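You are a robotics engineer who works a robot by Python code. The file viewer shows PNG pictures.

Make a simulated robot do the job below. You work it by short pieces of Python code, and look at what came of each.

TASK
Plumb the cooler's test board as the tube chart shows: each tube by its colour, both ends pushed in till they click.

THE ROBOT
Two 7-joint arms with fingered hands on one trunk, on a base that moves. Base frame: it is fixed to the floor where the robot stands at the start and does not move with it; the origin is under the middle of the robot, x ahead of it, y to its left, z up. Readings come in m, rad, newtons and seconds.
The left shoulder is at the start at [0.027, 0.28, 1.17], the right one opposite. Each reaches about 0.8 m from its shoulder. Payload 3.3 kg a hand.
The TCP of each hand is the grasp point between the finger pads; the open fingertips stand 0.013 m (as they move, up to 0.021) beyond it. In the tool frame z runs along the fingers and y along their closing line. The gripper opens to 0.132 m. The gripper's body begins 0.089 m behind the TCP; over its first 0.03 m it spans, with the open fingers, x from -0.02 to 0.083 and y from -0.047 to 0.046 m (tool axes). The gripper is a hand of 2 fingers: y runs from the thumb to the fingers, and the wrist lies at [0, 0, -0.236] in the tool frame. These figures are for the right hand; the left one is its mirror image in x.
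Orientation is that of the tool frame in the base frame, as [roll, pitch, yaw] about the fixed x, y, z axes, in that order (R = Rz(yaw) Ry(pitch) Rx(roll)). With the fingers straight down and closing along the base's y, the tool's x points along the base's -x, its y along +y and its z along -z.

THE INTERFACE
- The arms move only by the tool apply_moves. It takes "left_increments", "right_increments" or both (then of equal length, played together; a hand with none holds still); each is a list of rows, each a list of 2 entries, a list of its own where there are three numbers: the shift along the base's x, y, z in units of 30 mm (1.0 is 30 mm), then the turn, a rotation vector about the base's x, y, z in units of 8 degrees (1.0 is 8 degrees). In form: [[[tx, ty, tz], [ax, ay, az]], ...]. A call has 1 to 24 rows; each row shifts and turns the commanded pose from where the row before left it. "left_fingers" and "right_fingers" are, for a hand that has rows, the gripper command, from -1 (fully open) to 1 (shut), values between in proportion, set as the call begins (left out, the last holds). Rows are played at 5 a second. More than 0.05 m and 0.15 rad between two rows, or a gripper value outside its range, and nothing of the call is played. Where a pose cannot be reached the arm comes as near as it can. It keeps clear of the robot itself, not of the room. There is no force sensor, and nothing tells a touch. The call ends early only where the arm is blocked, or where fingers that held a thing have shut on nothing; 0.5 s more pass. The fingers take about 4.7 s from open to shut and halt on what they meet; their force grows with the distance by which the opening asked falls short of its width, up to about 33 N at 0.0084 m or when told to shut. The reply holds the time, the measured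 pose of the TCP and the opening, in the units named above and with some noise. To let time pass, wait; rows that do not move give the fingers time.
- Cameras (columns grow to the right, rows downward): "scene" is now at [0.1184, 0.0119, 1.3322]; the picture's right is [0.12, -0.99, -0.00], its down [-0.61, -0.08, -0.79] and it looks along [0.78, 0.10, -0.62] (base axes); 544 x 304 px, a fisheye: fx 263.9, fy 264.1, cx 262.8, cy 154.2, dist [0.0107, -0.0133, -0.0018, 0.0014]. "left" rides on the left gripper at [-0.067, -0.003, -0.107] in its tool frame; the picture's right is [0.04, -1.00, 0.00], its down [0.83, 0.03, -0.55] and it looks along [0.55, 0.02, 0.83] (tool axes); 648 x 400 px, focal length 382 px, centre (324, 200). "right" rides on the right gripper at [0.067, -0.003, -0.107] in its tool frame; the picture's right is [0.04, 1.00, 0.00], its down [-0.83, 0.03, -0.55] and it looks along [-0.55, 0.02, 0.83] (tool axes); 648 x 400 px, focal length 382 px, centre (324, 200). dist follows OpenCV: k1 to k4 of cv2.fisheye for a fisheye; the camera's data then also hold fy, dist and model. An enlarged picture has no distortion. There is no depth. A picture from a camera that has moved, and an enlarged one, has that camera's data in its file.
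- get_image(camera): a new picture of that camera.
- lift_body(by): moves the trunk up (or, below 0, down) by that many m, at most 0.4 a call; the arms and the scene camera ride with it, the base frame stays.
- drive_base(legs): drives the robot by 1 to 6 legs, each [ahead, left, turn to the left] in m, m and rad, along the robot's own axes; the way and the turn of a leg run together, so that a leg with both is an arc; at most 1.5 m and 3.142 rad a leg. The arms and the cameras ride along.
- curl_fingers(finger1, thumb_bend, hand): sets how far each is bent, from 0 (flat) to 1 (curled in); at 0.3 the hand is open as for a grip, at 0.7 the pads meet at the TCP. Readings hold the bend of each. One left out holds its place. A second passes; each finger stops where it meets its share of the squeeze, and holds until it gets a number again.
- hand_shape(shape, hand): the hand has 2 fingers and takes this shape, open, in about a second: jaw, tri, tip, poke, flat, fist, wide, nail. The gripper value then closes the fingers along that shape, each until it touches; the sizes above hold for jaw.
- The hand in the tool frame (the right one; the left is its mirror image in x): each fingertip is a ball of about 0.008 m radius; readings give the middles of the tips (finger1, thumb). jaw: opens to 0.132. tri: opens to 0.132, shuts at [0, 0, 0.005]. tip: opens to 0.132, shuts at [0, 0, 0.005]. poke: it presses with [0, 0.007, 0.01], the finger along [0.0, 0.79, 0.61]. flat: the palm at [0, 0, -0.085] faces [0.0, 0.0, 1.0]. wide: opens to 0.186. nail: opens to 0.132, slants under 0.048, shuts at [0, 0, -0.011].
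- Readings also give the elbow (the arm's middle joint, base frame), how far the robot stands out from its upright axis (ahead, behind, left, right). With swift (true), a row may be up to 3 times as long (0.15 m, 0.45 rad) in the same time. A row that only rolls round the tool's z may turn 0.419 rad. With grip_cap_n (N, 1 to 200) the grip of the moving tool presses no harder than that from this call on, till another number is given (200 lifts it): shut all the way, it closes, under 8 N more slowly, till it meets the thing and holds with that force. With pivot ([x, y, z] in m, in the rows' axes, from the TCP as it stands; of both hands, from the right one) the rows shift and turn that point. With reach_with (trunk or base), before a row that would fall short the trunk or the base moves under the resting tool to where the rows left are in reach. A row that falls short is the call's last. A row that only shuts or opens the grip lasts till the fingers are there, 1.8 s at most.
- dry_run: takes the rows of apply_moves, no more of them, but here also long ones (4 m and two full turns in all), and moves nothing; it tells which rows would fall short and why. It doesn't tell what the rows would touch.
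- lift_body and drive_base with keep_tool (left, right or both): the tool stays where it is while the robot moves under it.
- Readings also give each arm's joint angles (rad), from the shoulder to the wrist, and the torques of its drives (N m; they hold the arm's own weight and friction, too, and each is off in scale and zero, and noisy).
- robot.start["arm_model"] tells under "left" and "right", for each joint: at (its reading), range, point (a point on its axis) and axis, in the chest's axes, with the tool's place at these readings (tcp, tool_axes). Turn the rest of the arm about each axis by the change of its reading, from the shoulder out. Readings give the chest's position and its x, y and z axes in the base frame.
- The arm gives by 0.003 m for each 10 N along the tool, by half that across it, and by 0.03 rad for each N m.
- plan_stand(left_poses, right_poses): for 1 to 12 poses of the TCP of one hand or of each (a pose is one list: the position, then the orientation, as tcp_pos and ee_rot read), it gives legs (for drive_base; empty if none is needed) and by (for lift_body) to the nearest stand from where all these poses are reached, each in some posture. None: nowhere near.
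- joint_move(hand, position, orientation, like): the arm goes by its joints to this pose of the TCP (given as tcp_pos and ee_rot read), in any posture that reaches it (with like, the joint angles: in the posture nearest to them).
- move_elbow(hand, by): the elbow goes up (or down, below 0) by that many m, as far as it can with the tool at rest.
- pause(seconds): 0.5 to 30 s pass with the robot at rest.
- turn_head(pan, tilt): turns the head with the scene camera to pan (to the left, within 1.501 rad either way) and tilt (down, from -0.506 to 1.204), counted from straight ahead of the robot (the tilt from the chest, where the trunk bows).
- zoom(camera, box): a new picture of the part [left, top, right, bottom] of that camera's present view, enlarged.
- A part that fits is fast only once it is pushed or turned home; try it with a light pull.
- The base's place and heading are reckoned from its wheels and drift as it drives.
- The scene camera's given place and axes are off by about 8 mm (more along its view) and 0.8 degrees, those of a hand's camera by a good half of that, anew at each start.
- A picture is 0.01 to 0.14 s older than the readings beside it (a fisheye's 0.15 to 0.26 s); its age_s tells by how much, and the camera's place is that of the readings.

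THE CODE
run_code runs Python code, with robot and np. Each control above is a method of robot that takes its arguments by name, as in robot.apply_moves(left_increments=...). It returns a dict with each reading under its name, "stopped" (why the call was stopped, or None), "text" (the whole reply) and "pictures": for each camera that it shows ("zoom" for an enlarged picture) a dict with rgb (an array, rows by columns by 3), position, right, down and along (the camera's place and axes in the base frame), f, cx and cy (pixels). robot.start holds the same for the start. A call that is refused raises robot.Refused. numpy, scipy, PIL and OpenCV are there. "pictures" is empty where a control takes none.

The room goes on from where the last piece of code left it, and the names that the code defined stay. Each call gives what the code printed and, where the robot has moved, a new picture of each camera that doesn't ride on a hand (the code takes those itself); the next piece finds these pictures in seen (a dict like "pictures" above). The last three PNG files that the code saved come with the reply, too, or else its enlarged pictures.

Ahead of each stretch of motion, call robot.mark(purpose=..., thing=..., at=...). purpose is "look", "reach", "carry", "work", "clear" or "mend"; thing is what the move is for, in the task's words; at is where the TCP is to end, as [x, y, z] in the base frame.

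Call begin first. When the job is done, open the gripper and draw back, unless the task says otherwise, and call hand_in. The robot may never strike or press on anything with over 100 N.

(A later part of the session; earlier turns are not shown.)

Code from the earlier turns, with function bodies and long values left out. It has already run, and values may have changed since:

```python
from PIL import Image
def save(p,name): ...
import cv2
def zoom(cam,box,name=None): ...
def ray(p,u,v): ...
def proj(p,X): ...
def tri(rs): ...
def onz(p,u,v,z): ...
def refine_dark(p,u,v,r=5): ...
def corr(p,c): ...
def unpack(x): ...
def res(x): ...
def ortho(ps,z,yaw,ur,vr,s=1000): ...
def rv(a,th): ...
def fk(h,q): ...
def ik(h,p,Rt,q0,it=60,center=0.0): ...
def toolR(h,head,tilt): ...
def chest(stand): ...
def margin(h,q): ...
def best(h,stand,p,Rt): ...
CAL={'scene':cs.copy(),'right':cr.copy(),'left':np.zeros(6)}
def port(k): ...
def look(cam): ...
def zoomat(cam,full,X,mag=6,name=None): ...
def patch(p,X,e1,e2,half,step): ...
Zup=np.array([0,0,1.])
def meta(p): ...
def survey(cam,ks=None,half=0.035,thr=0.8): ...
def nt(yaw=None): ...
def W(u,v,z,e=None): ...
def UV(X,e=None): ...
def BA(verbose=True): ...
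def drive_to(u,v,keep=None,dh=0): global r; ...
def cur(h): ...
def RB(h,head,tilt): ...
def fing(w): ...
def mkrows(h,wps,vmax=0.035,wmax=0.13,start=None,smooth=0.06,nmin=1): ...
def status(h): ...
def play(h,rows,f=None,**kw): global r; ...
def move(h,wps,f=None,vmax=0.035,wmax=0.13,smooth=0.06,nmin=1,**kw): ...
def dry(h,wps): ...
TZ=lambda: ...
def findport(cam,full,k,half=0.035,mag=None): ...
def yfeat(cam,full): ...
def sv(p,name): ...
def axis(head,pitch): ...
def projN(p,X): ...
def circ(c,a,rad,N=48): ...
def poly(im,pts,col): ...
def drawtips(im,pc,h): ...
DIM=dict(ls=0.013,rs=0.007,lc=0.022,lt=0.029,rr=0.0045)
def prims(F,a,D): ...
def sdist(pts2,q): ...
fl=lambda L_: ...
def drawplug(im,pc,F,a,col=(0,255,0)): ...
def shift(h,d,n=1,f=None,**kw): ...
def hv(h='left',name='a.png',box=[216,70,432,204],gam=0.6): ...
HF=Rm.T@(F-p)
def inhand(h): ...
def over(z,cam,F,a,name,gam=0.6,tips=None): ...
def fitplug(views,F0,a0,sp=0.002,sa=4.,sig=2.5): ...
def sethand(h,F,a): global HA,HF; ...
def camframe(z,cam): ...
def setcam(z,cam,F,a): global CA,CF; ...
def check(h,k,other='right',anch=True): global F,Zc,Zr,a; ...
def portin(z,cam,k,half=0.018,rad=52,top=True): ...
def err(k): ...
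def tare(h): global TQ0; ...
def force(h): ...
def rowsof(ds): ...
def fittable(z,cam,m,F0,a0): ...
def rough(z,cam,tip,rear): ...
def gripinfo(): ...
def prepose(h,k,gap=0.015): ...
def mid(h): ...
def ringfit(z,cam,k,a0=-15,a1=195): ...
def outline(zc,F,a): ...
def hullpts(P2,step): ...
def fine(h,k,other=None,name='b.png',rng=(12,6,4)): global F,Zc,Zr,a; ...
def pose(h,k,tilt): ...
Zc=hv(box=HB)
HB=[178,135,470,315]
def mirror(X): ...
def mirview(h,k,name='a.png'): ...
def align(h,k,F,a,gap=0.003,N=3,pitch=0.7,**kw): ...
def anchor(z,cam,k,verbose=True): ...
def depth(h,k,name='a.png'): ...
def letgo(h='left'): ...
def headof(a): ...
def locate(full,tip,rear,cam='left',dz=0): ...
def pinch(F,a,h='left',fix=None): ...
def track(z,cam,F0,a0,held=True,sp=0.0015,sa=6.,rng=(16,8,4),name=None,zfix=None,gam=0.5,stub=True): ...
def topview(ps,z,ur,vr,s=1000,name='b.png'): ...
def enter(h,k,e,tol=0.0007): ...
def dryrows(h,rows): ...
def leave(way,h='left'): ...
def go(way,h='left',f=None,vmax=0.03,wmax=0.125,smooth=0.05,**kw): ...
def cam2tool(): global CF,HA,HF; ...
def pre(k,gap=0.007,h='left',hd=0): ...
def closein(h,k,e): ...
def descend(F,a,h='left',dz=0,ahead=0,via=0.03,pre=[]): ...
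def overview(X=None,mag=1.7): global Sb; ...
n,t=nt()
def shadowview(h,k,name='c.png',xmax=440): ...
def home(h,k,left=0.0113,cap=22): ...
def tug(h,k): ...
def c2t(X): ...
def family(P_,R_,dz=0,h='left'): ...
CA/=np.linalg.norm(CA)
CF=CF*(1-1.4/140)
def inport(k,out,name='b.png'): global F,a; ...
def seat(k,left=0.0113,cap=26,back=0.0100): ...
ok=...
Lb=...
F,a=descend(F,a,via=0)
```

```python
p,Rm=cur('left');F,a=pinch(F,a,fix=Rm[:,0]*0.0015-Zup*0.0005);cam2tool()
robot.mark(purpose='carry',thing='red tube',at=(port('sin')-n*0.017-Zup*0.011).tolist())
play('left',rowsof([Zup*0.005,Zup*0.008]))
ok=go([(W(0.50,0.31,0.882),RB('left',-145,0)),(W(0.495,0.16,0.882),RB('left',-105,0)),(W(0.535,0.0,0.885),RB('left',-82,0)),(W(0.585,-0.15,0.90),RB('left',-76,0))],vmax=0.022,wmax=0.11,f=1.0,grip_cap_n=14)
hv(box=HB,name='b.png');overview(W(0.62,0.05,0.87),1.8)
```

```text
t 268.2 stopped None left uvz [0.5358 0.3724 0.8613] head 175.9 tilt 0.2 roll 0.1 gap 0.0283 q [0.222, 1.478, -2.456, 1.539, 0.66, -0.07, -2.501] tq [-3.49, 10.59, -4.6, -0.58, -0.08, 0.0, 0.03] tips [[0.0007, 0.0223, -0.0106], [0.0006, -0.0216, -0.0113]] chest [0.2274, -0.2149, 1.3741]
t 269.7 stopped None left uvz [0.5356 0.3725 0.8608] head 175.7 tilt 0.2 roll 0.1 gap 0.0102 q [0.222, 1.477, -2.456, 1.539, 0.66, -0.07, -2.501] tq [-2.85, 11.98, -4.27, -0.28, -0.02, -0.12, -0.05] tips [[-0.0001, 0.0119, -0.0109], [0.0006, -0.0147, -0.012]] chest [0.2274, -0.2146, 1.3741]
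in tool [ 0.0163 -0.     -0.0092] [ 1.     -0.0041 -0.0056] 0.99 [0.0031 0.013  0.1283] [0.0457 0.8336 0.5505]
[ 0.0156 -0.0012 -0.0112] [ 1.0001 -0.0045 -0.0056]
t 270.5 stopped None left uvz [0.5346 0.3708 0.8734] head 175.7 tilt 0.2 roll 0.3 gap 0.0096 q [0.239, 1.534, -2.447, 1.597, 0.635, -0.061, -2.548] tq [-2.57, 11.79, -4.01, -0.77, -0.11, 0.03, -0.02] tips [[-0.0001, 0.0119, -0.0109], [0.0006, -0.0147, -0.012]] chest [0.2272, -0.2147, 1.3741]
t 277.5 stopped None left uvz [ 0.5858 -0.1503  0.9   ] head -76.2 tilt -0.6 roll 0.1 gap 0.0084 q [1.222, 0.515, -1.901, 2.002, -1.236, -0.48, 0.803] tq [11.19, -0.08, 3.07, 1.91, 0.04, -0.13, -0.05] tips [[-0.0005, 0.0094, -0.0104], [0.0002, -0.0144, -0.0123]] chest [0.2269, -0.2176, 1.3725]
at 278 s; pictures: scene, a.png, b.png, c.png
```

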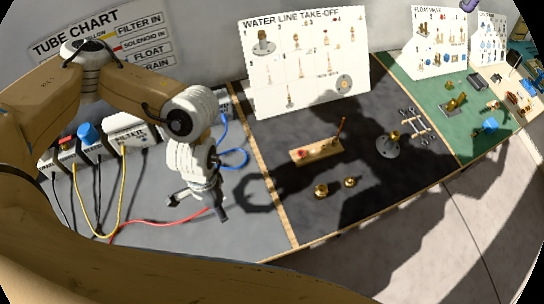

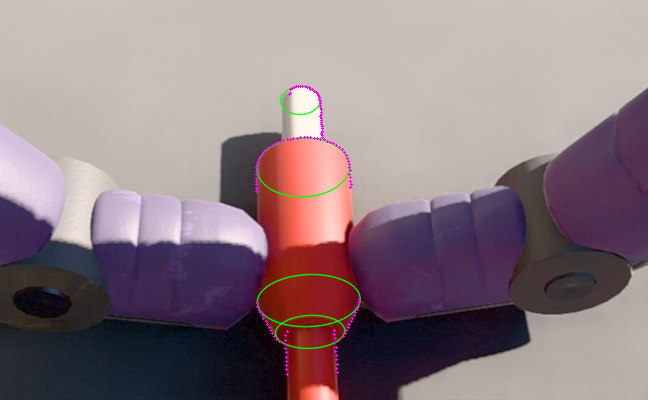

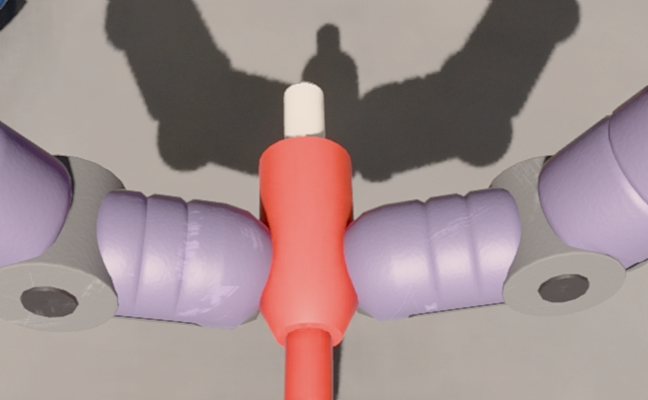

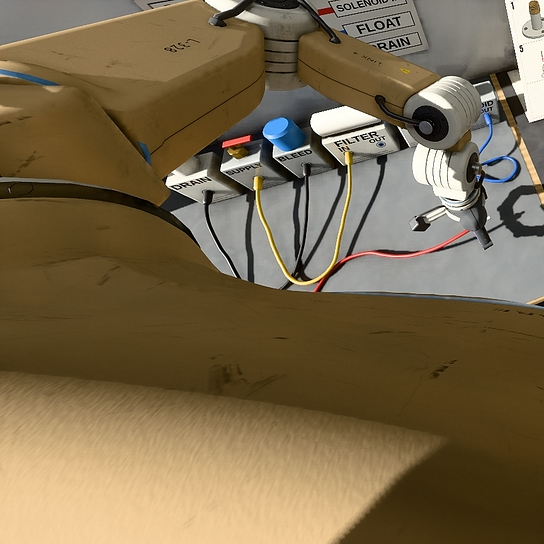

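```python
save(overview(W(0.62,0.1,0.87),5),'a.png')
ok=go([(W(0.625,-0.26,0.945),RB('left',-74,8)),(W(0.66,-0.36,1.02),RB('left',-72,20))],vmax=0.018,wmax=0.09)
Sz=overview(W(0.62,0.0,0.87),2.2);topview([corr(Sz,CAL['scene'])],0.868,(0.45,0.90),(-0.35,0.40),1200)
```

```text
t 281.9 stopped None left uvz [ 0.6611 -0.3588  1.0194] head -71.8 tilt 20.4 roll 0.0 gap 0.0084 q [1.463, 0.326, -1.679, 1.674, -1.166, -0.363, 0.703] tq [14.09, -0.67, 4.3, 0.37, 0.47, -0.25, -0.04] tips [[-0.0005, 0.0094, -0.0104], [0.0002, -0.0144, -0.0123]] chest [0.2276, -0.2182, 1.3733]
at 282 s; pictures: scene, a.png, c.png, b.png
```

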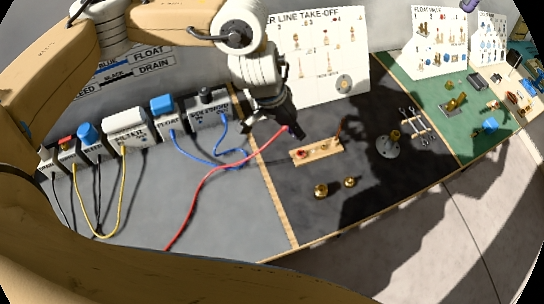

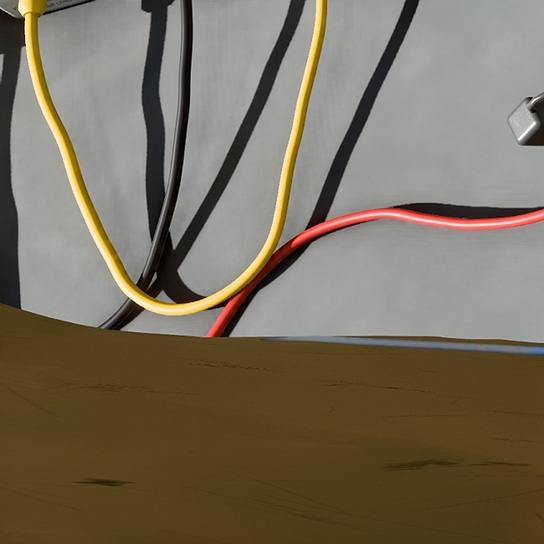

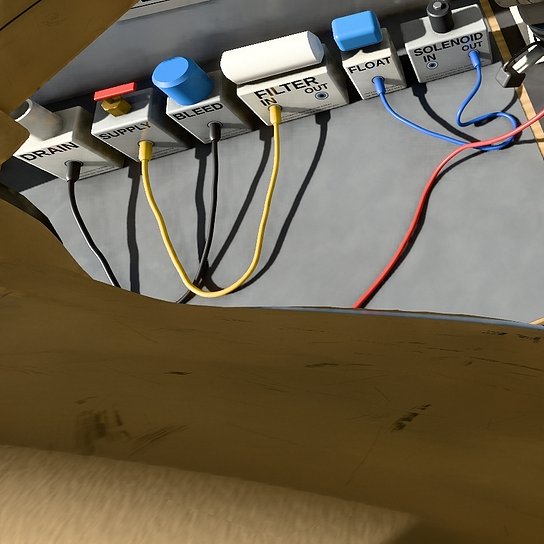

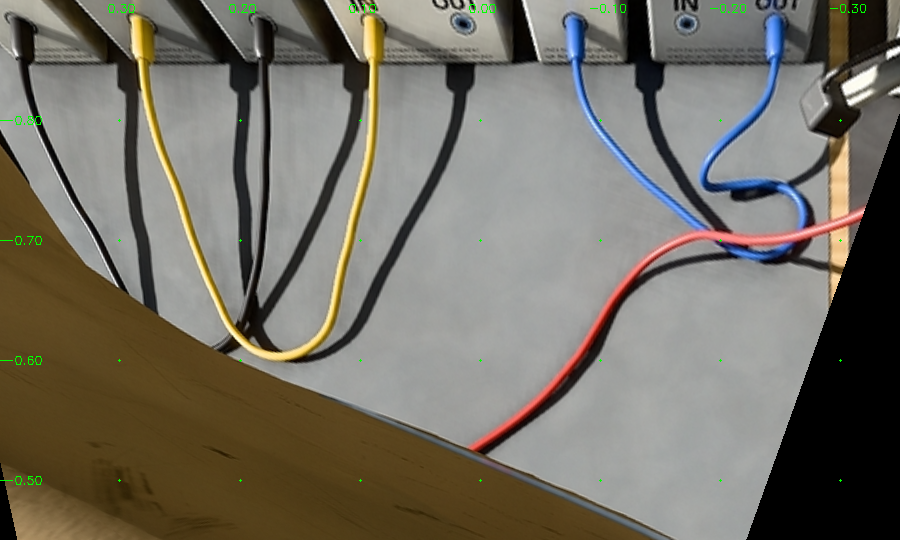

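```python
s=BA(False);n,t=nt()
def pre(k,gap=0.007,h='left',hd=0,tilt=0):
    Ri=RB(h,hd,tilt);n,t=nt();return port(k)-n*(DIM['ls']+gap)-Ri@HF,Ri
T,Ri=pre('sin',0.009,hd=0.5)
ok=go([(W(0.73,-0.27,0.995),RB('left',-42,12)),(W(0.795,-0.182,0.945),RB('left',-5,2)),(T-n*0.004+Zup*0.014,Ri),(T,Ri)],vmax=0.018,wmax=0.1,smooth=0.035)
overview(W(0.65,-0.1,0.87),2.2)
if ok:e=fine('left','sin',rng=(24,10,4));sv(look('left'),'a.png')
```

```text
chi2 44.5 n 198 max 0.9 h 0.9023 +- 0.0017 ep [-0.2525  0.0152  0.0062] [0.0029 0.0011 0.0025]
t 286.6 stopped None left uvz [ 0.8071 -0.1735  0.8931] head 0.4 tilt -0.4 roll -0.0 gap 0.0084 q [1.251, 0.525, -1.737, 1.012, -1.148, -0.063, 1.18] tq [14.9, -0.17, 2.72, -0.2, -0.12, -0.04, 0.01] tips [[-0.0005, 0.0094, -0.0104], [0.0002, -0.0144, -0.0123]] chest [0.2274, -0.2186, 1.3733]
anchor left [-0.0002  0.0003  0.0003] 1.0 0.00896
tip-port [-0.0116  0.0016  0.0005] head -0.7 pitch -3.3 q 0.92 CF [0.0026 0.0124 0.1279] CA [0.0204 0.802  0.597 ]
at 287 s; pictures: scene, c.png, b.png, a.png
```

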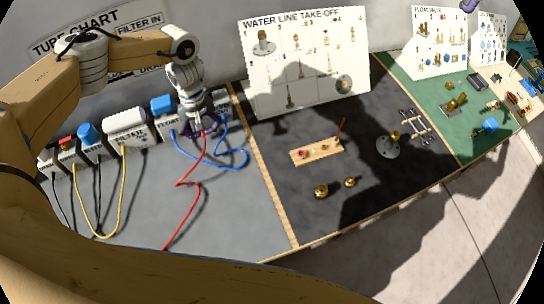

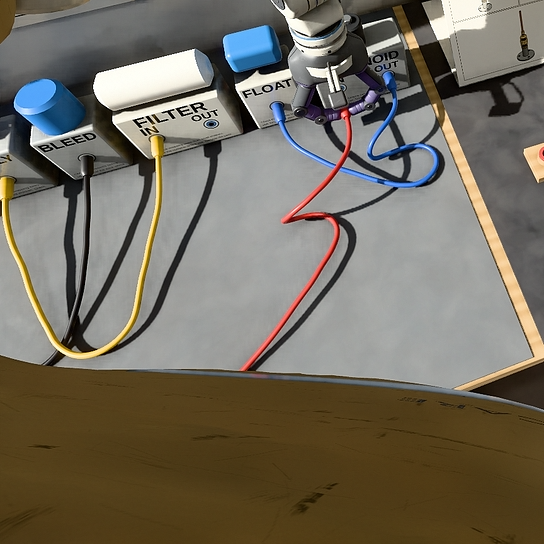

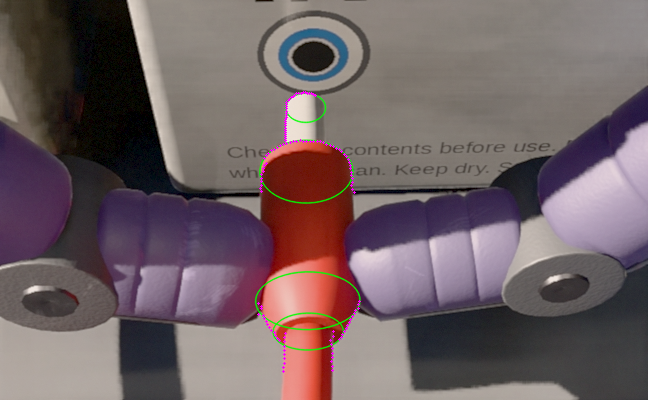

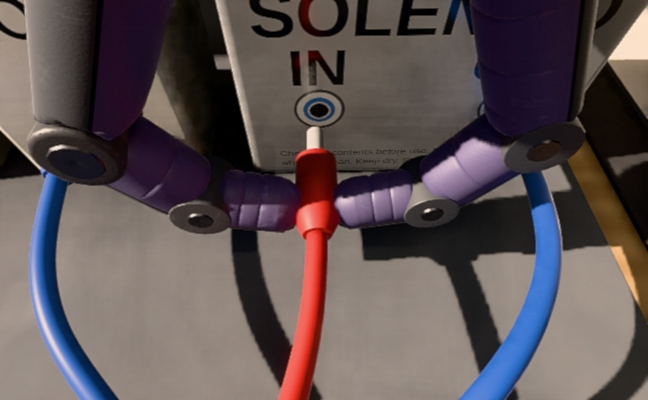

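```python
def pix2tool(u,v,x=-0.0115):
    u,v=647-u,399-v;o=c2t(np.zeros(3));d=c2t(np.array([(u-324)/382.4,(v-200)/382.4,1]))-o;return o+d*(x-o[0])/d[0]
for nm,c_,e_ in(('R dip',(431,213),(457,210)),('R pip',(545,150),(505,155)),('L dip',(198,218),(170,217)),('L pip',(74,160),(122,162)),('R pip open',(588,132),(547,137)),('L pip open',(50,153),(98,155))):
    A=pix2tool(*c_);print(nm,A,'radius',np.linalg.norm(pix2tool(*e_)-A).round(4))
print(c2t(CF-CA*0.016))
```

```text
R dip [-0.0115  0.0309 -0.0196] radius 0.0071
R pip [-0.0115  0.0504 -0.0452] radius 0.0087
L dip [-0.0115 -0.0332 -0.0209] radius 0.0073
L pip [-0.0115 -0.0529 -0.0463] radius 0.0098
R pip open [-0.0115  0.057  -0.0507] radius 0.0084
L pip open [-0.0115 -0.0565 -0.0488] radius 0.0094
[-0.0008 -0.001  -0.0116]
at 287 s; pictures: none, as the robot has not moved
```

```python
THING='red tube end into SOLENOID IN'
align('left','sin',F,a,0.003,N=3,pitch=-0.5);e=fine('left','sin');zs=shadowview('left','sin');print(dryrows('left',rowsof([n*0.005]*6)))
```

```text
t 287.5 stopped None left uvz [ 0.8176 -0.1772  0.8893] head 1.3 tilt 2.2 roll -0.0 gap 0.0084 q [1.244, 0.515, -1.74, 1.0, -1.124, -0.103, 1.194] tq [14.55, 0.17, 2.6, -0.11, 0.04, -0.13, 0.01] tips [[-0.0005, 0.0094, -0.0104], [0.0002, -0.0144, -0.0123]] chest [0.2274, -0.2186, 1.3733]
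anchor left [ 0.0012 -0.0014 -0.0003] 0.99 0.00883
tip-port [-0.0026 -0.0011 -0.0017] head 0.2 pitch -1.0 q 0.94 CF [0.0026 0.0123 0.128 ] CA [0.0213 0.7986 0.6015]
z by shadow -3.52 mm 22
True
at 288 s; pictures: scene, b.png, c.png
```

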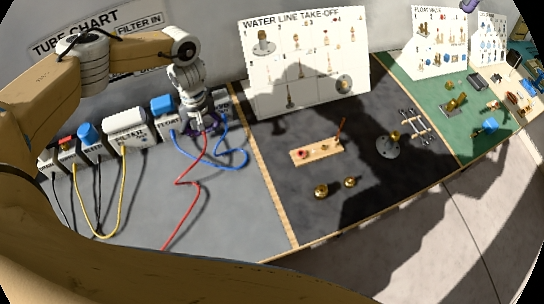

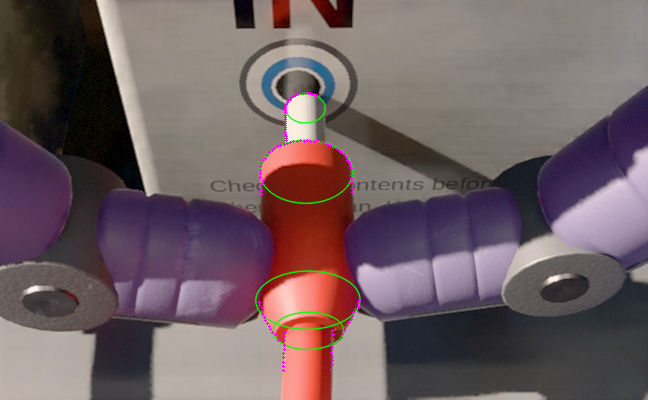

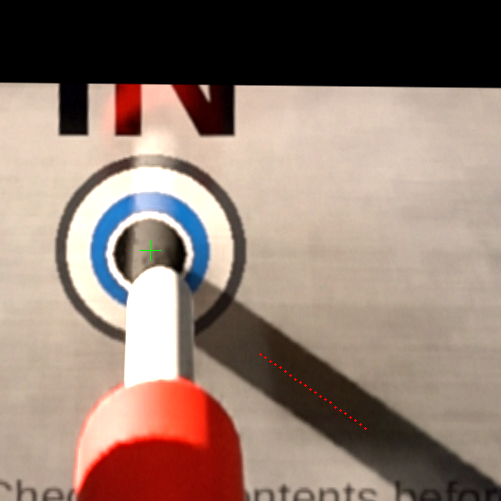

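```python
CF=CF*(1+(e[2]*1000-zs)/0.72/140)
play('left',rowsof([-n*0.0005+Zup*0.0015+t*0.0004,Zup*0.0016+t*0.0004]));e=fine('left','sin');zs=shadowview('left','sin')
```

```text
t 288.3 stopped None left uvz [ 0.8178 -0.1767  0.8928] head 1.3 tilt 2.2 roll 0.0 gap 0.0084 q [1.25, 0.524, -1.737, 1.018, -1.131, -0.108, 1.201] tq [15.28, 0.46, 2.93, -0.06, -0.08, -0.09, 0.03] tips [[-0.0005, 0.0094, -0.0104], [0.0002, -0.0144, -0.0123]] chest [0.2274, -0.2187, 1.3733]
anchor left [ 0.0007  0.0005 -0.0001] 1.0 0.00887
tip-port [-0.0006 -0.0003  0.0001] head 0.2 pitch 0.6 q 0.93 CF [0.0027 0.0127 0.1303] CA [0.0205 0.8141 0.5804]
z by shadow -0.45 mm 22
at 288 s; pictures: scene, b.png, c.png
```

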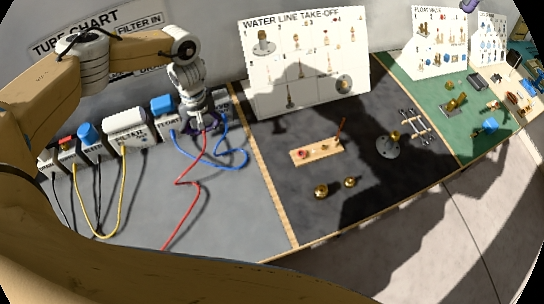

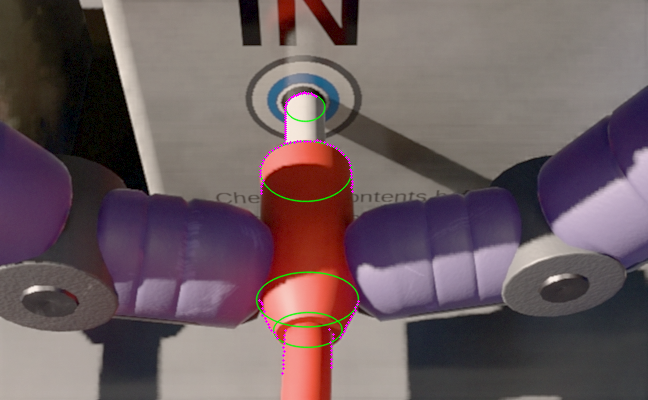

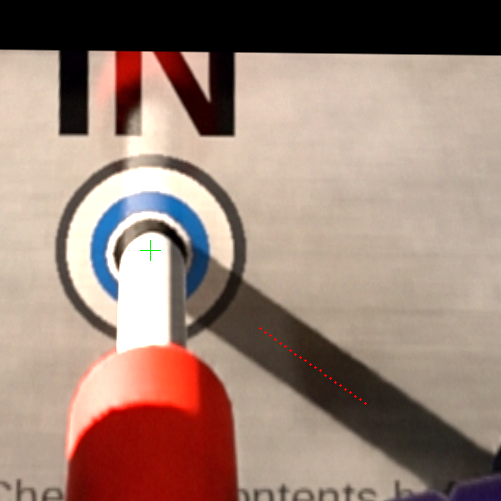

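```python
robot.mark(purpose='work',thing=THING,at=(cur('left')[0]+n*0.016).tolist())
tare('left');play('left',rowsof([n*0.001+t*0.0003+Zup*0.0002,n*0.0017,n*0.002]));f=force('left');depth('left','sin')
CB=[280,215,388,282]
if f[0]<3.0:seat('sin',cap=25)
```

```text
t 289.1 stopped None left uvz [ 0.8213 -0.1766  0.8935] head 1.3 tilt 2.2 roll -0.0 gap 0.0084 q [1.253, 0.515, -1.74, 0.986, -1.129, -0.094, 1.183] tq [15.87, 0.9, 2.71, -0.75, 0.25, -0.1, -0.06] tips [[-0.0005, 0.0094, -0.0104], [0.0002, -0.0144, -0.0123]] chest [0.2272, -0.2185, 1.3733]
force u,v,z [ 1.  -0.6 -0.6]
sleeve front - port (if no slip) [-0.0122 -0.0006  0.0005]
t 290.8 stopped None left uvz [ 0.8334 -0.1759  0.8938] head 1.1 tilt 2.3 roll -0.5 gap 0.0066 q [1.257, 0.456, -1.77, 0.831, -1.119, -0.03, 1.101] tq [22.27, 3.15, 2.59, -4.75, 3.69, -3.18, -0.02] tips [[-0.0005, 0.0094, -0.0104], [0.0002, -0.0144, -0.0123]] chest [0.2237, -0.2165, 1.3726]
force u,v,z [17.9 -4.4 -3.7]
sleeve front - port (if no slip) [ 0.0009 -0.0006 -0.0001]
t 291.6 stopped None left uvz [ 0.8321 -0.1761  0.892 ] head 1.4 tilt 2.8 roll -0.3 gap 0.0064 q [1.257, 0.487, -1.751, 0.908, -1.126, -0.073, 1.141] tq [15.32, -1.2, 3.41, 0.73, 0.45, 0.52, 0.03] tips [[-0.0005, 0.0094, -0.0104], [0.0002, -0.0144, -0.0123]] chest [0.2297, -0.2172, 1.3724]
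force u,v,z [-1.4 -2.6 -1. ]
sleeve front - port (if no slip) [-0.0107  0.      0.0196]
at 292 s; pictures: scene, b.png, a.png, c.png
```

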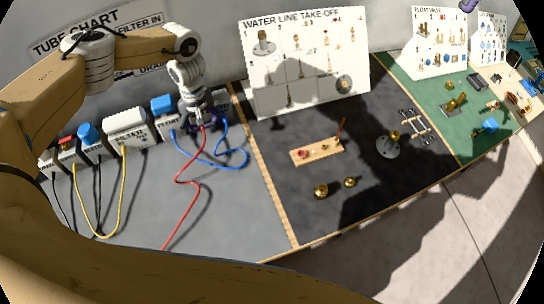

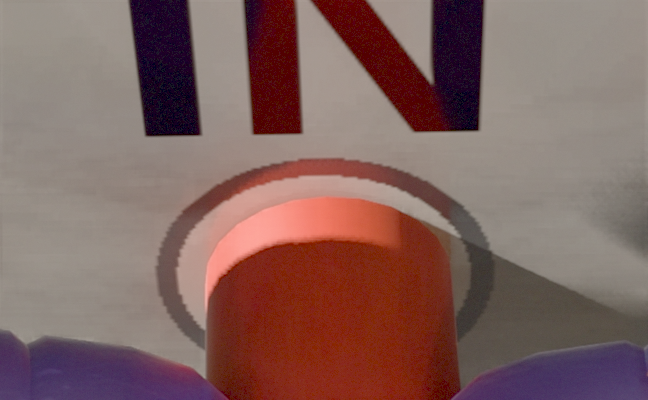

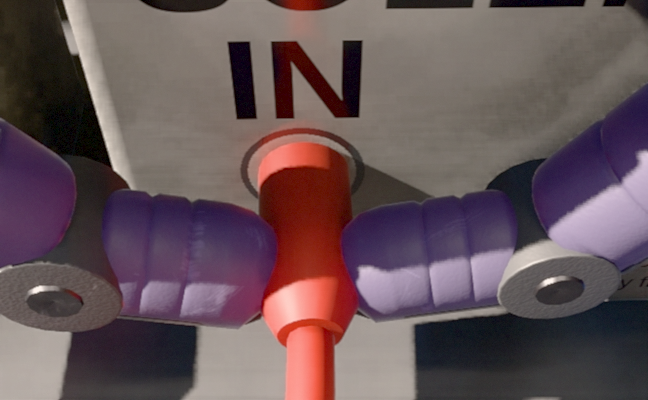

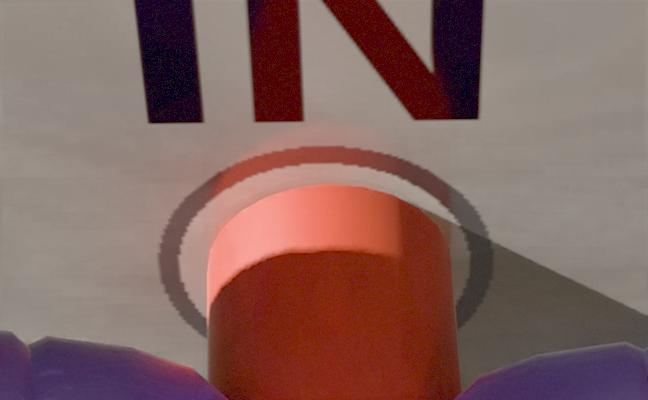

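```python
play('left',rowsof([-n*0.0015]));force('left');hv(name='c.png',box=CB,gam=0.45)
robot.mark(purpose='clear',thing='red tube',at=(cur('left')[0]-n*0.02+Zup*0.04).tolist())
letgo();hv(name='a.png',box=HB)
for dz in(0,0.04,0.07):
    print(dz);family(W(0.505,0.04,0.858),RB('left',118,0),dz)
print('fout');family(W(0.842,0.003,0.891),RB('left',0,0),0.07)
```

```text
t 292.1 stopped None left uvz [ 0.8327 -0.1754  0.8939] head 1.3 tilt 2.8 roll -0.4 gap 0.0062 q [1.258, 0.497, -1.747, 0.93, -1.129, -0.08, 1.15] tq [13.97, -1.22, 3.02, 1.65, -0.66, 1.06, 0.06] tips [[-0.0005, 0.0094, -0.0104], [0.0002, -0.0135, -0.0124]] chest [0.2299, -0.2195, 1.3739]
force u,v,z [-5.3 -0.4  0.8]
t 293.4 stopped None left uvz [ 0.8326 -0.1779  0.8934] head 1.3 tilt 2.6 roll -0.3 gap 0.0294 q [1.258, 0.482, -1.751, 0.897, -1.127, -0.066, 1.133] tq [15.06, 0.15, 2.42, -0.76, -0.03, -0.03, -0.05] tips [[-0.0001, 0.0225, -0.0115], [-0.0005, -0.0237, -0.0119]] chest [0.228, -0.2185, 1.3737]
0
   [ 1.02  0.9  -2.5   2.28 -0.36 -1.02 -2.7 ]
   [ 0.9   0.98 -2.31  2.28 -0.46 -1.02 -2.75]
   [ 0.73  1.05 -2.07  2.28 -0.57 -1.03 -2.8 ]
   [ 0.52  1.1  -1.79  2.27 -0.67 -1.04 -2.85]
   [ 0.3   1.11 -1.51  2.27 -0.75 -1.05 -2.9 ]
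   [ 0.06  1.1  -1.21  2.27 -0.85 -1.06 -2.94]
   [-0.12  1.06 -0.97  2.27 -0.94 -1.07 -2.98]
   [-0.79 -0.38  0.34  2.28  0.06 -1.42  0.6 ]
0.04
   [ 0.96  0.81 -2.54  2.11 -0.2  -0.95 -2.77]
   [ 0.85  0.9  -2.36  2.11 -0.27 -0.96 -2.86]
   [ 0.68  0.99 -2.12  2.11 -0.35 -0.97 -2.96]
   [-0.13  1.03 -1.08  2.1  -0.57 -1.02  2.98]
   [-0.42  0.92 -0.68  2.1  -0.67 -1.05  2.82]
   [-0.6   0.77 -0.39  2.09 -0.75 -1.09  2.65]
   [-0.7   0.59 -0.17  2.09 -0.81 -1.12  2.46]
   [-0.78 -0.18  0.36  2.11 -0.48 -1.28  1.24]
   [-0.75 -0.36  0.4   2.11 -0.09 -1.3   0.72]
0.07
   [ 0.9   0.74 -2.55  1.98 -0.14 -0.89 -2.78]
   [ 0.68  0.91 -2.19  1.98 -0.25 -0.9  -2.98]
   [ 0.05  1.01 -1.35  1.97 -0.4  -0.95  2.94]
   [-0.29  0.93 -0.91  1.97 -0.46 -0.98  2.74]
   [-0.51  0.8  -0.57  1.97 -0.52 -1.02  2.53]
   [-0.66  0.62 -0.31  1.97 -0.54 -1.06  2.29]
   [-0.73  0.45 -0.13  1.97 -0.55 -1.1   2.06]
   [-0.69 -0.38  0.41  1.98  0.02 -1.21  0.59]
fout
   [ 1.27  0.75 -2.43  1.04 -0.51  0.25  1.21]
   [ 1.19  0.79 -2.21  1.01 -0.64  0.19  1.08]
   [ 1.13  0.82 -2.04  0.98 -0.74  0.14  0.97]
   [ 1.06  0.83 -1.87  0.94 -0.82  0.08  0.88]
   [ 0.97  0.83 -1.65  0.9  -0.91  0.    0.76]
   [ 0.87  0.83 -1.4   0.85 -1.   -0.11  0.63]
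   [ 0.77  0.81 -1.13  0.81 -1.07 -0.25  0.49]
   [ 0.69  0.77 -0.87  0.77 -1.12 -0.39  0.36]
   [ 0.62  0.74 -0.65  0.75 -1.15 -0.53  0.25]
   [ 0.57  0.71 -0.47  0.74 -1.16 -0.64  0.15]
   [ 0.39  0.49  0.26  0.83 -1.03 -1.18 -0.35]
   [ 0.33  0.34  0.49  0.98 -0.73 -1.38 -0.75]
   [ 0.31  0.28  0.54  1.04 -0.49 -1.43 -1.  ]
at 293 s; pictures: scene, c.png, a.png
```

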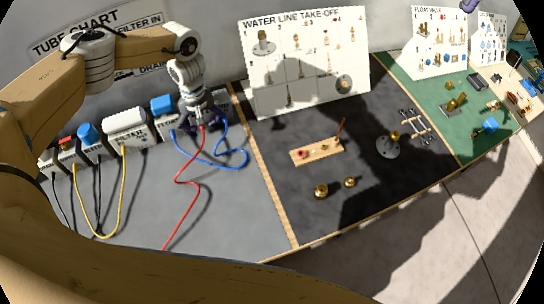

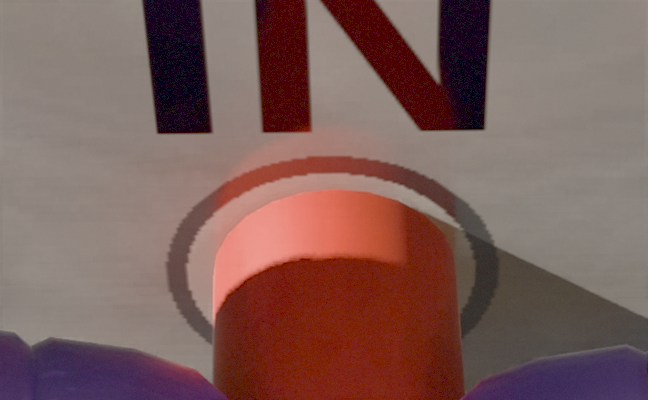

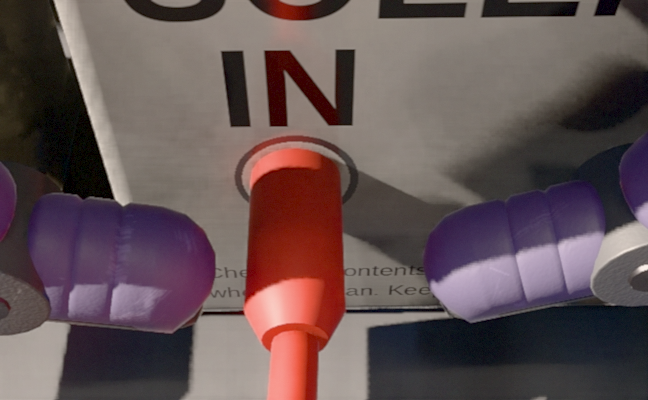

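```python
play('left',rowsof([-n*0.003+Zup*0.008,-n*0.006+Zup*0.014,-n*0.012+Zup*0.008]))
robot.mark(purpose='reach',thing='red tube',at=W(0.505,0.04,0.858).tolist())
r=robot.lift_body(by=0.085);status('left')
ok=go([(W(0.68,-0.08,0.985),RB('left',40,0)),(W(0.525,0.025,0.915),RB('left',95,-4))])
if ok:Lb=look('left');sv(Lb,'a.png')
overview(W(0.68,-0.1,0.87),2.2)
```

```text
t 294.5 stopped None left uvz [ 0.8129 -0.1746  0.9238] head 1.3 tilt 2.7 roll -0.3 gap 0.0286 q [1.299, 0.581, -1.689, 1.159, -1.222, -0.154, 1.272] tq [15.25, -0.19, 3.17, -0.14, -0.12, 0.02, -0.01] tips [[0.0002, 0.0218, -0.0108], [0.0008, -0.0226, -0.0111]] chest [0.228, -0.2182, 1.3737]
t 296.0 stopped None left uvz [ 0.8116 -0.1777  1.0092] head 1.5 tilt 2.6 roll -0.3 gap 0.0286 q [1.112, 0.564, -1.274, 1.075, -1.396, -0.4, 1.117] tq [15.02, 1.34, 3.18, 1.32, -0.12, -0.08, 0.0] tips [[0.0002, 0.0218, -0.0108], [0.0008, -0.0226, -0.0111]] chest [0.2281, -0.2176, 1.4586]
t 299.6 stopped None left uvz [0.525  0.0272 0.9136] head 94.6 tilt -3.8 roll -0.1 gap 0.0286 q [0.302, 1.129, -1.597, 2.142, -0.389, -0.925, 2.667] tq [2.57, 6.2, -0.03, 3.82, 0.13, 0.08, -0.06] tips [[0.0002, 0.0218, -0.0108], [0.0008, -0.0226, -0.0111]] chest [0.2278, -0.2154, 1.4579]
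at 300 s; pictures: scene, a.png, c.png
```

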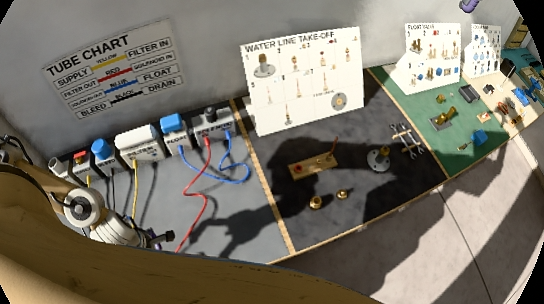

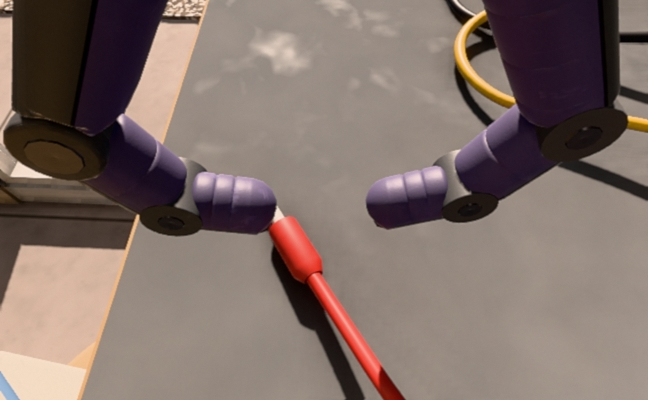

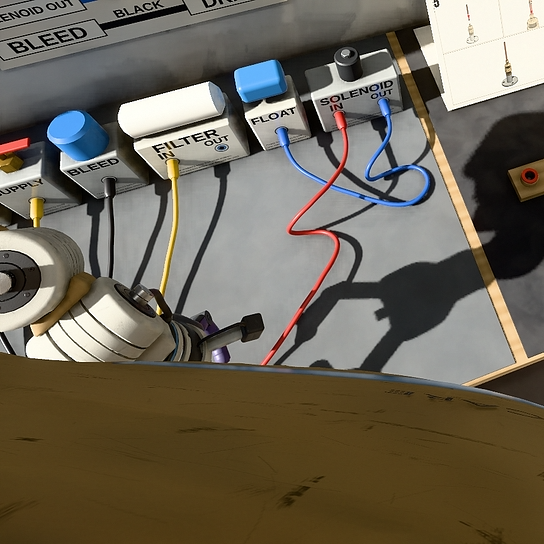

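```python
F,a=locate(Lb,(268,199),(314,277))
F,a=descend(F,a,via=0.022)
```

```text
plug [0.5057 0.0481 0.8696] 123.3 -2.7 0.86
t 301.7 stopped None left uvz [0.5129 0.0316 0.8608] head 123.5 tilt -0.1 roll 0.1 gap 0.0288 q [-0.162, 0.925, -1.033, 1.909, -0.464, -0.951, 2.892] tq [-0.46, 5.16, -0.78, 3.04, -0.24, 0.06, -0.03] tips [[0.0002, 0.0218, -0.0108], [0.0003, -0.0231, -0.0117]] chest [0.2273, -0.2153, 1.4582]
in tool [ 0.0148  0.0033 -0.0087] [0.9948 0.0121 0.1011] 0.97
at 302 s; pictures: scene, c.png, b.png
```

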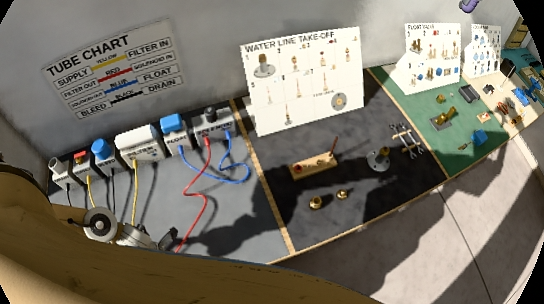

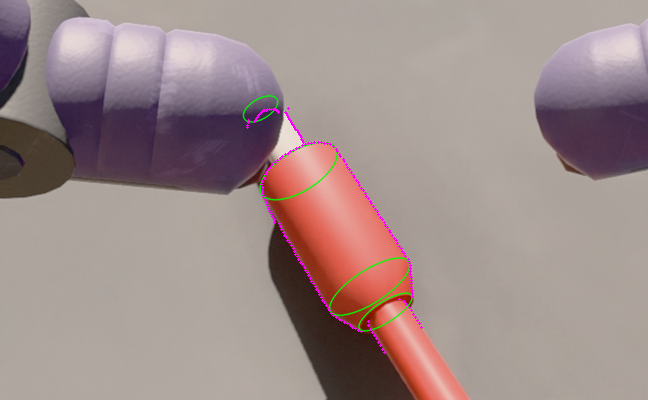

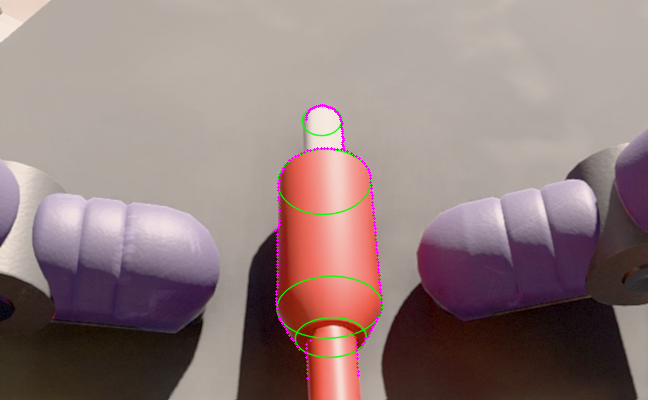

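```python
p,Rm=cur('left');F,a=pinch(F,a,fix=Rm[:,1]*0.001-Rm[:,0]*0.001-Zup*0.0004);cam2tool();Image.open('a.png').save('p.png')
robot.mark(purpose='carry',thing='red tube',at=(port('fout')-n*0.017-Zup*0.011).tolist())
play('left',[[[0,0,0.005/0.03],[0,0,-0.1]],[[0,0,0.008/0.03],[0,0,-0.35]]]);T,Ri=pre('fout',0.009,hd=-1)
ok=go([(W(0.555,0.065,0.90),RB('left',88,0)),(W(0.66,0.045,0.915),RB('left',42,0)),(W(0.755,0.003,0.91),RB('left',6,0)),(T-n*0.018+Zup*0.003,Ri),(T,Ri)],vmax=0.02,wmax=0.11,f=1.0,grip_cap_n=14,smooth=0.04)
overview(W(0.68,-0.1,0.87),2.2)
if ok:e=fine('left','fout',rng=(24,10,4));sv(look('left'),'a.png')
```

```text
t 302.3 stopped None left uvz [0.5134 0.0316 0.8605] head 123.5 tilt 0.1 roll 0.0 gap 0.0285 q [-0.187, 0.916, -0.995, 1.904, -0.473, -0.948, 2.873] tq [0.88, 5.06, 0.54, 2.18, -0.04, -0.31, -0.01] tips [[0.0002, 0.0218, -0.0108], [0.0008, -0.0233, -0.0116]] chest [0.2272, -0.2146, 1.4598]
t 303.9 stopped None left uvz [0.5146 0.0322 0.8597] head 123.5 tilt -0.1 roll 0.1 gap 0.0106 q [-0.187, 0.916, -0.997, 1.902, -0.471, -0.949, 2.871] tq [1.09, 5.53, 0.17, 2.69, -0.03, -0.07, -0.03] tips [[0.0003, 0.0106, -0.0105], [0.0001, -0.015, -0.0121]] chest [0.2275, -0.2148, 1.4597]
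in tool [ 0.0154  0.0005 -0.01  ] [0.991  0.0034 0.1336] 0.96 [0.0025 0.0106 0.1273] [0.0385 0.7487 0.6618]
[ 0.0136 -0.0007 -0.0099] [0.9911 0.003  0.1341]
t 305.5 stopped None left uvz [0.5176 0.0294 0.8698] head 120.1 tilt -0.3 roll 0.2 gap 0.0103 q [-0.23, 0.923, -0.923, 1.953, -0.518, -0.977, 2.822] tq [1.24, 4.48, 0.43, 3.92, -0.08, -0.1, 0.02] tips [[0.0003, 0.0106, -0.0105], [0.0001, -0.015, -0.0121]] chest [0.228, -0.216, 1.4591]
t 310.7 stopped None left uvz [0.8113 0.0065 0.8936] head -1.2 tilt 0.1 roll -0.1 gap 0.0082 q [0.63, 0.871, -1.038, 1.042, -1.051, -0.342, 0.572] tq [10.19, 6.11, 2.46, 0.85, -0.12, 0.09, -0.06] tips [[0.0003, 0.0106, -0.0105], [-0.0001, -0.0144, -0.0113]] chest [0.2278, -0.216, 1.4579]
anchor left [0.0005 0.     0.0012] 1.0 0.00889
tip-port [-0.0103  0.0045 -0.0002] head -0.6 pitch -7.7 q 0.99 CF [0.0025 0.0106 0.1277] CA [0.0511 0.7466 0.6633]
at 311 s; pictures: scene, c.png, b.png, a.png
```

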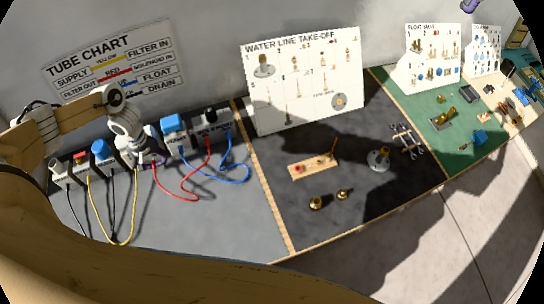

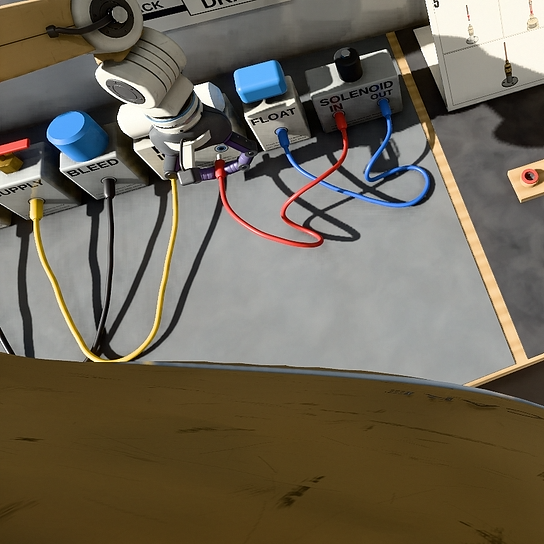

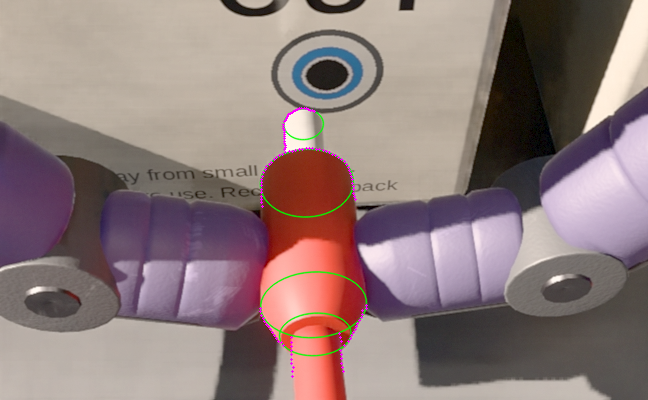

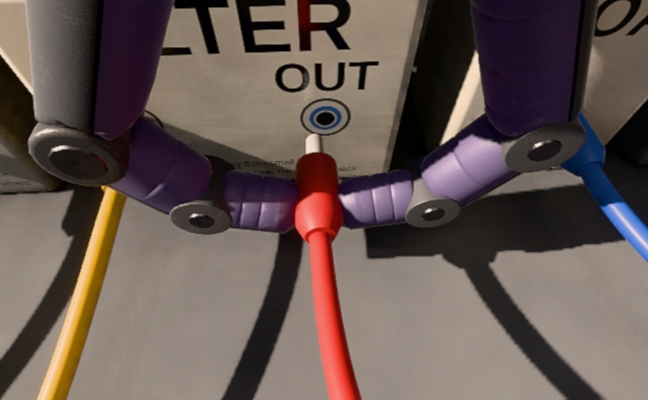

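```python
THING='red tube end into FILTER OUT'
n,t=nt()
p,Rm=cur('left')
robot.mark(purpose='carry',thing=THING,at=(p+n*0.006-t*0.0045).tolist())
align('left','fout',F,a,0.004,N=3,pitch=-0.5); e=fine('left','fout'); zs=shadowview('left','fout')
print(dryrows('left',rowsof([n*0.005]*6)))
```

```text
t 311.9 stopped None left uvz [ 0.8177 -0.0005  0.8892] head -0.2 tilt 7.6 roll 0.0 gap 0.0082 q [0.55, 0.906, -1.038, 1.194, -0.904, -0.464, 0.632] tq [9.03, 5.84, 2.67, 1.04, 0.19, 0.01, -0.07] tips [[0.0003, 0.0106, -0.0105], [-0.0001, -0.0144, -0.0113]] chest [0.2276, -0.2159, 1.4579]
anchor left [0.0004 0.0003 0.0013] 1.0 0.00891
tip-port [-0.0048 -0.0006 -0.0016] head 0.1 pitch -0.3 q 0.97 CF [0.0025 0.0106 0.1277] CA [0.0471 0.7465 0.6638]
True
at 312 s; pictures: scene, b.png, c.png
```

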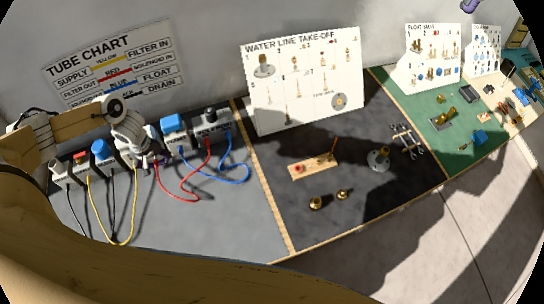

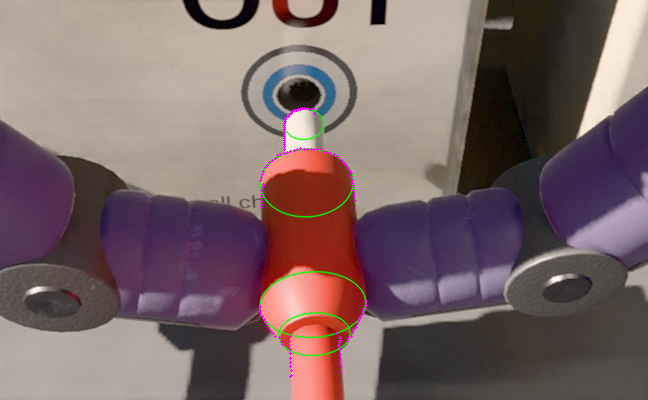

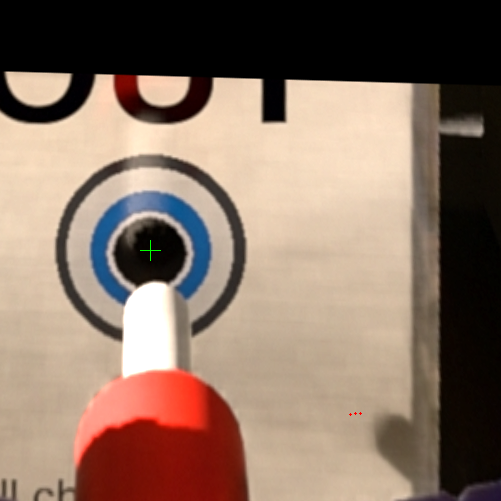

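```python
zc=corr(Zc,CAL['left']);pt=patch(zc,port('fout')-t*0.010,-t,-Zup,0.025,0.0001);g=cv2.GaussianBlur(pt.astype(np.float32).mean(2),(0,0),2)
for x in range(380,412,4):
    col=np.gradient(g[400:492,x]); print(x,400+np.argmin(col[:50]),400+np.argmax(col))
print(port('fout'),UV(port('fout')),DIM)
Zr=zoomat('scene',look('scene'),port('fout'),6,'a.png')
```

```text
380 415 455
384 414 459
388 414 462
392 414 466
396 414 470
400 415 473
404 417 477
408 419 480
[ 0.8401 -0.2072  0.9023] [0.85   0.003  0.9023] {'ls': 0.015, 'rs': 0.007, 'lc': 0.0233, 'lt': 0.028, 'rr': 0.0046}
at 312 s; pictures: a.png
```

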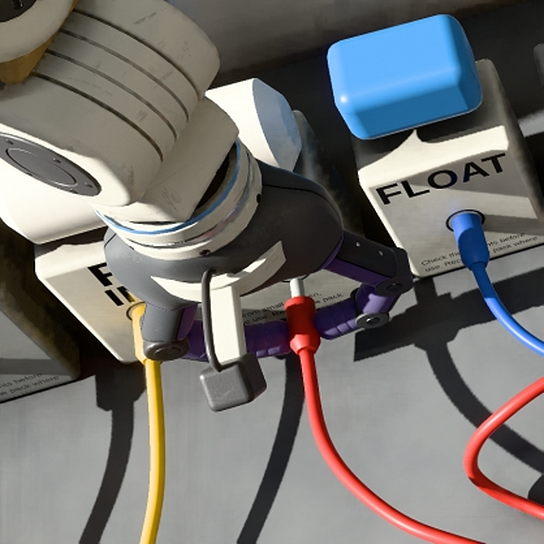

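```python
p,Rm=cur('left')
robot.mark(purpose='work',thing=THING,at=(p+n*0.02+t*0.0006+Zup*0.0016).tolist())
play('left',rowsof([n*0.0015+t*0.0005+Zup*0.0012,n*0.0015+t*0.0002+Zup*0.0006]))
e=fine('left','fout'); zs=shadowview('left','fout')
```

```text
t 312.9 stopped None left uvz [0.8239 0.0008 0.891 ] head -0.2 tilt 7.6 roll 0.1 gap 0.0082 q [0.562, 0.908, -1.035, 1.176, -0.911, -0.454, 0.621] tq [9.19, 6.36, 2.79, 1.35, 0.14, -0.06, -0.02] tips [[0.0003, 0.0106, -0.0105], [-0.0001, -0.0144, -0.0113]] chest [0.2278, -0.216, 1.4579]
anchor left [ 0.0011 -0.0006  0.0009] 1.0 0.00884
tip-port [0.0005 0.0006 0.0012] head -0.0 pitch 0.8 q 0.98 CF [0.0025 0.0107 0.1277] CA [0.0463 0.7594 0.649 ]
z by shadow 0.40 mm 20
at 313 s; pictures: scene, b.png, c.png
```

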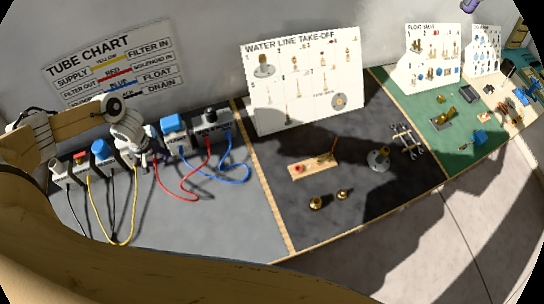

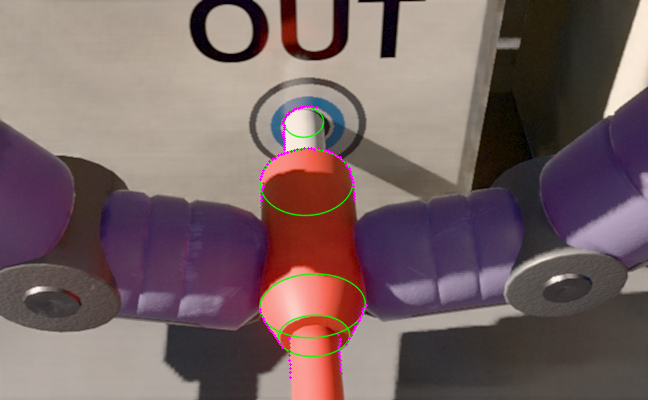

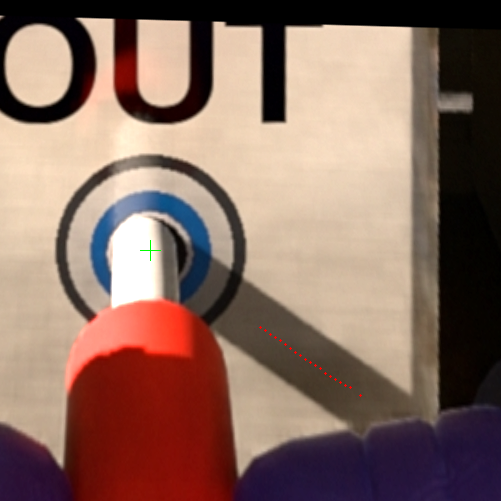

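```python
tare('left')
play('left',rowsof([n*0.0017-t*0.0004-Zup*0.0004,n*0.0017]))
f=force('left'); depth('left','fout')
```

```text
t 313.6 stopped None left uvz [0.8265 0.001  0.8929] head -0.4 tilt 7.4 roll 0.3 gap 0.0081 q [0.569, 0.906, -1.035, 1.166, -0.918, -0.449, 0.614] tq [9.85, 6.81, 3.03, 0.87, 0.23, -0.28, -0.03] tips [[0.0003, 0.0106, -0.0105], [-0.0001, -0.0144, -0.0113]] chest [0.2276, -0.2161, 1.4579]
force u,v,z [0.8 0.6 0.8]
sleeve front - port (if no slip) [-0.012   0.0003  0.0025]
at 314 s; pictures: scene, a.png
```

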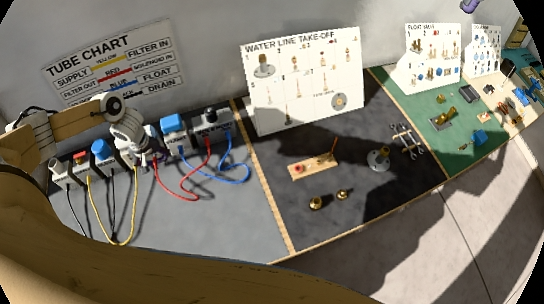

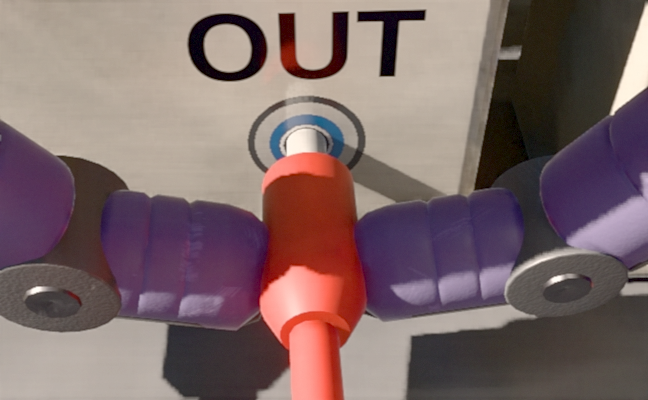

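```python
Zr=zoomat('right',look('right'),port('fout')+Zup*0.04,4,'a.png');print(Zr is None)
Zs=zoomat('scene',look('scene'),port('fout')+Zup*0.02,6,'b.png')
L=look('left');sv({'rgb':(255*(L['rgb']/255.)**0.7).astype(np.uint8)},'c.png')
```

```text
True
at 314 s; pictures: b.png, c.png
```

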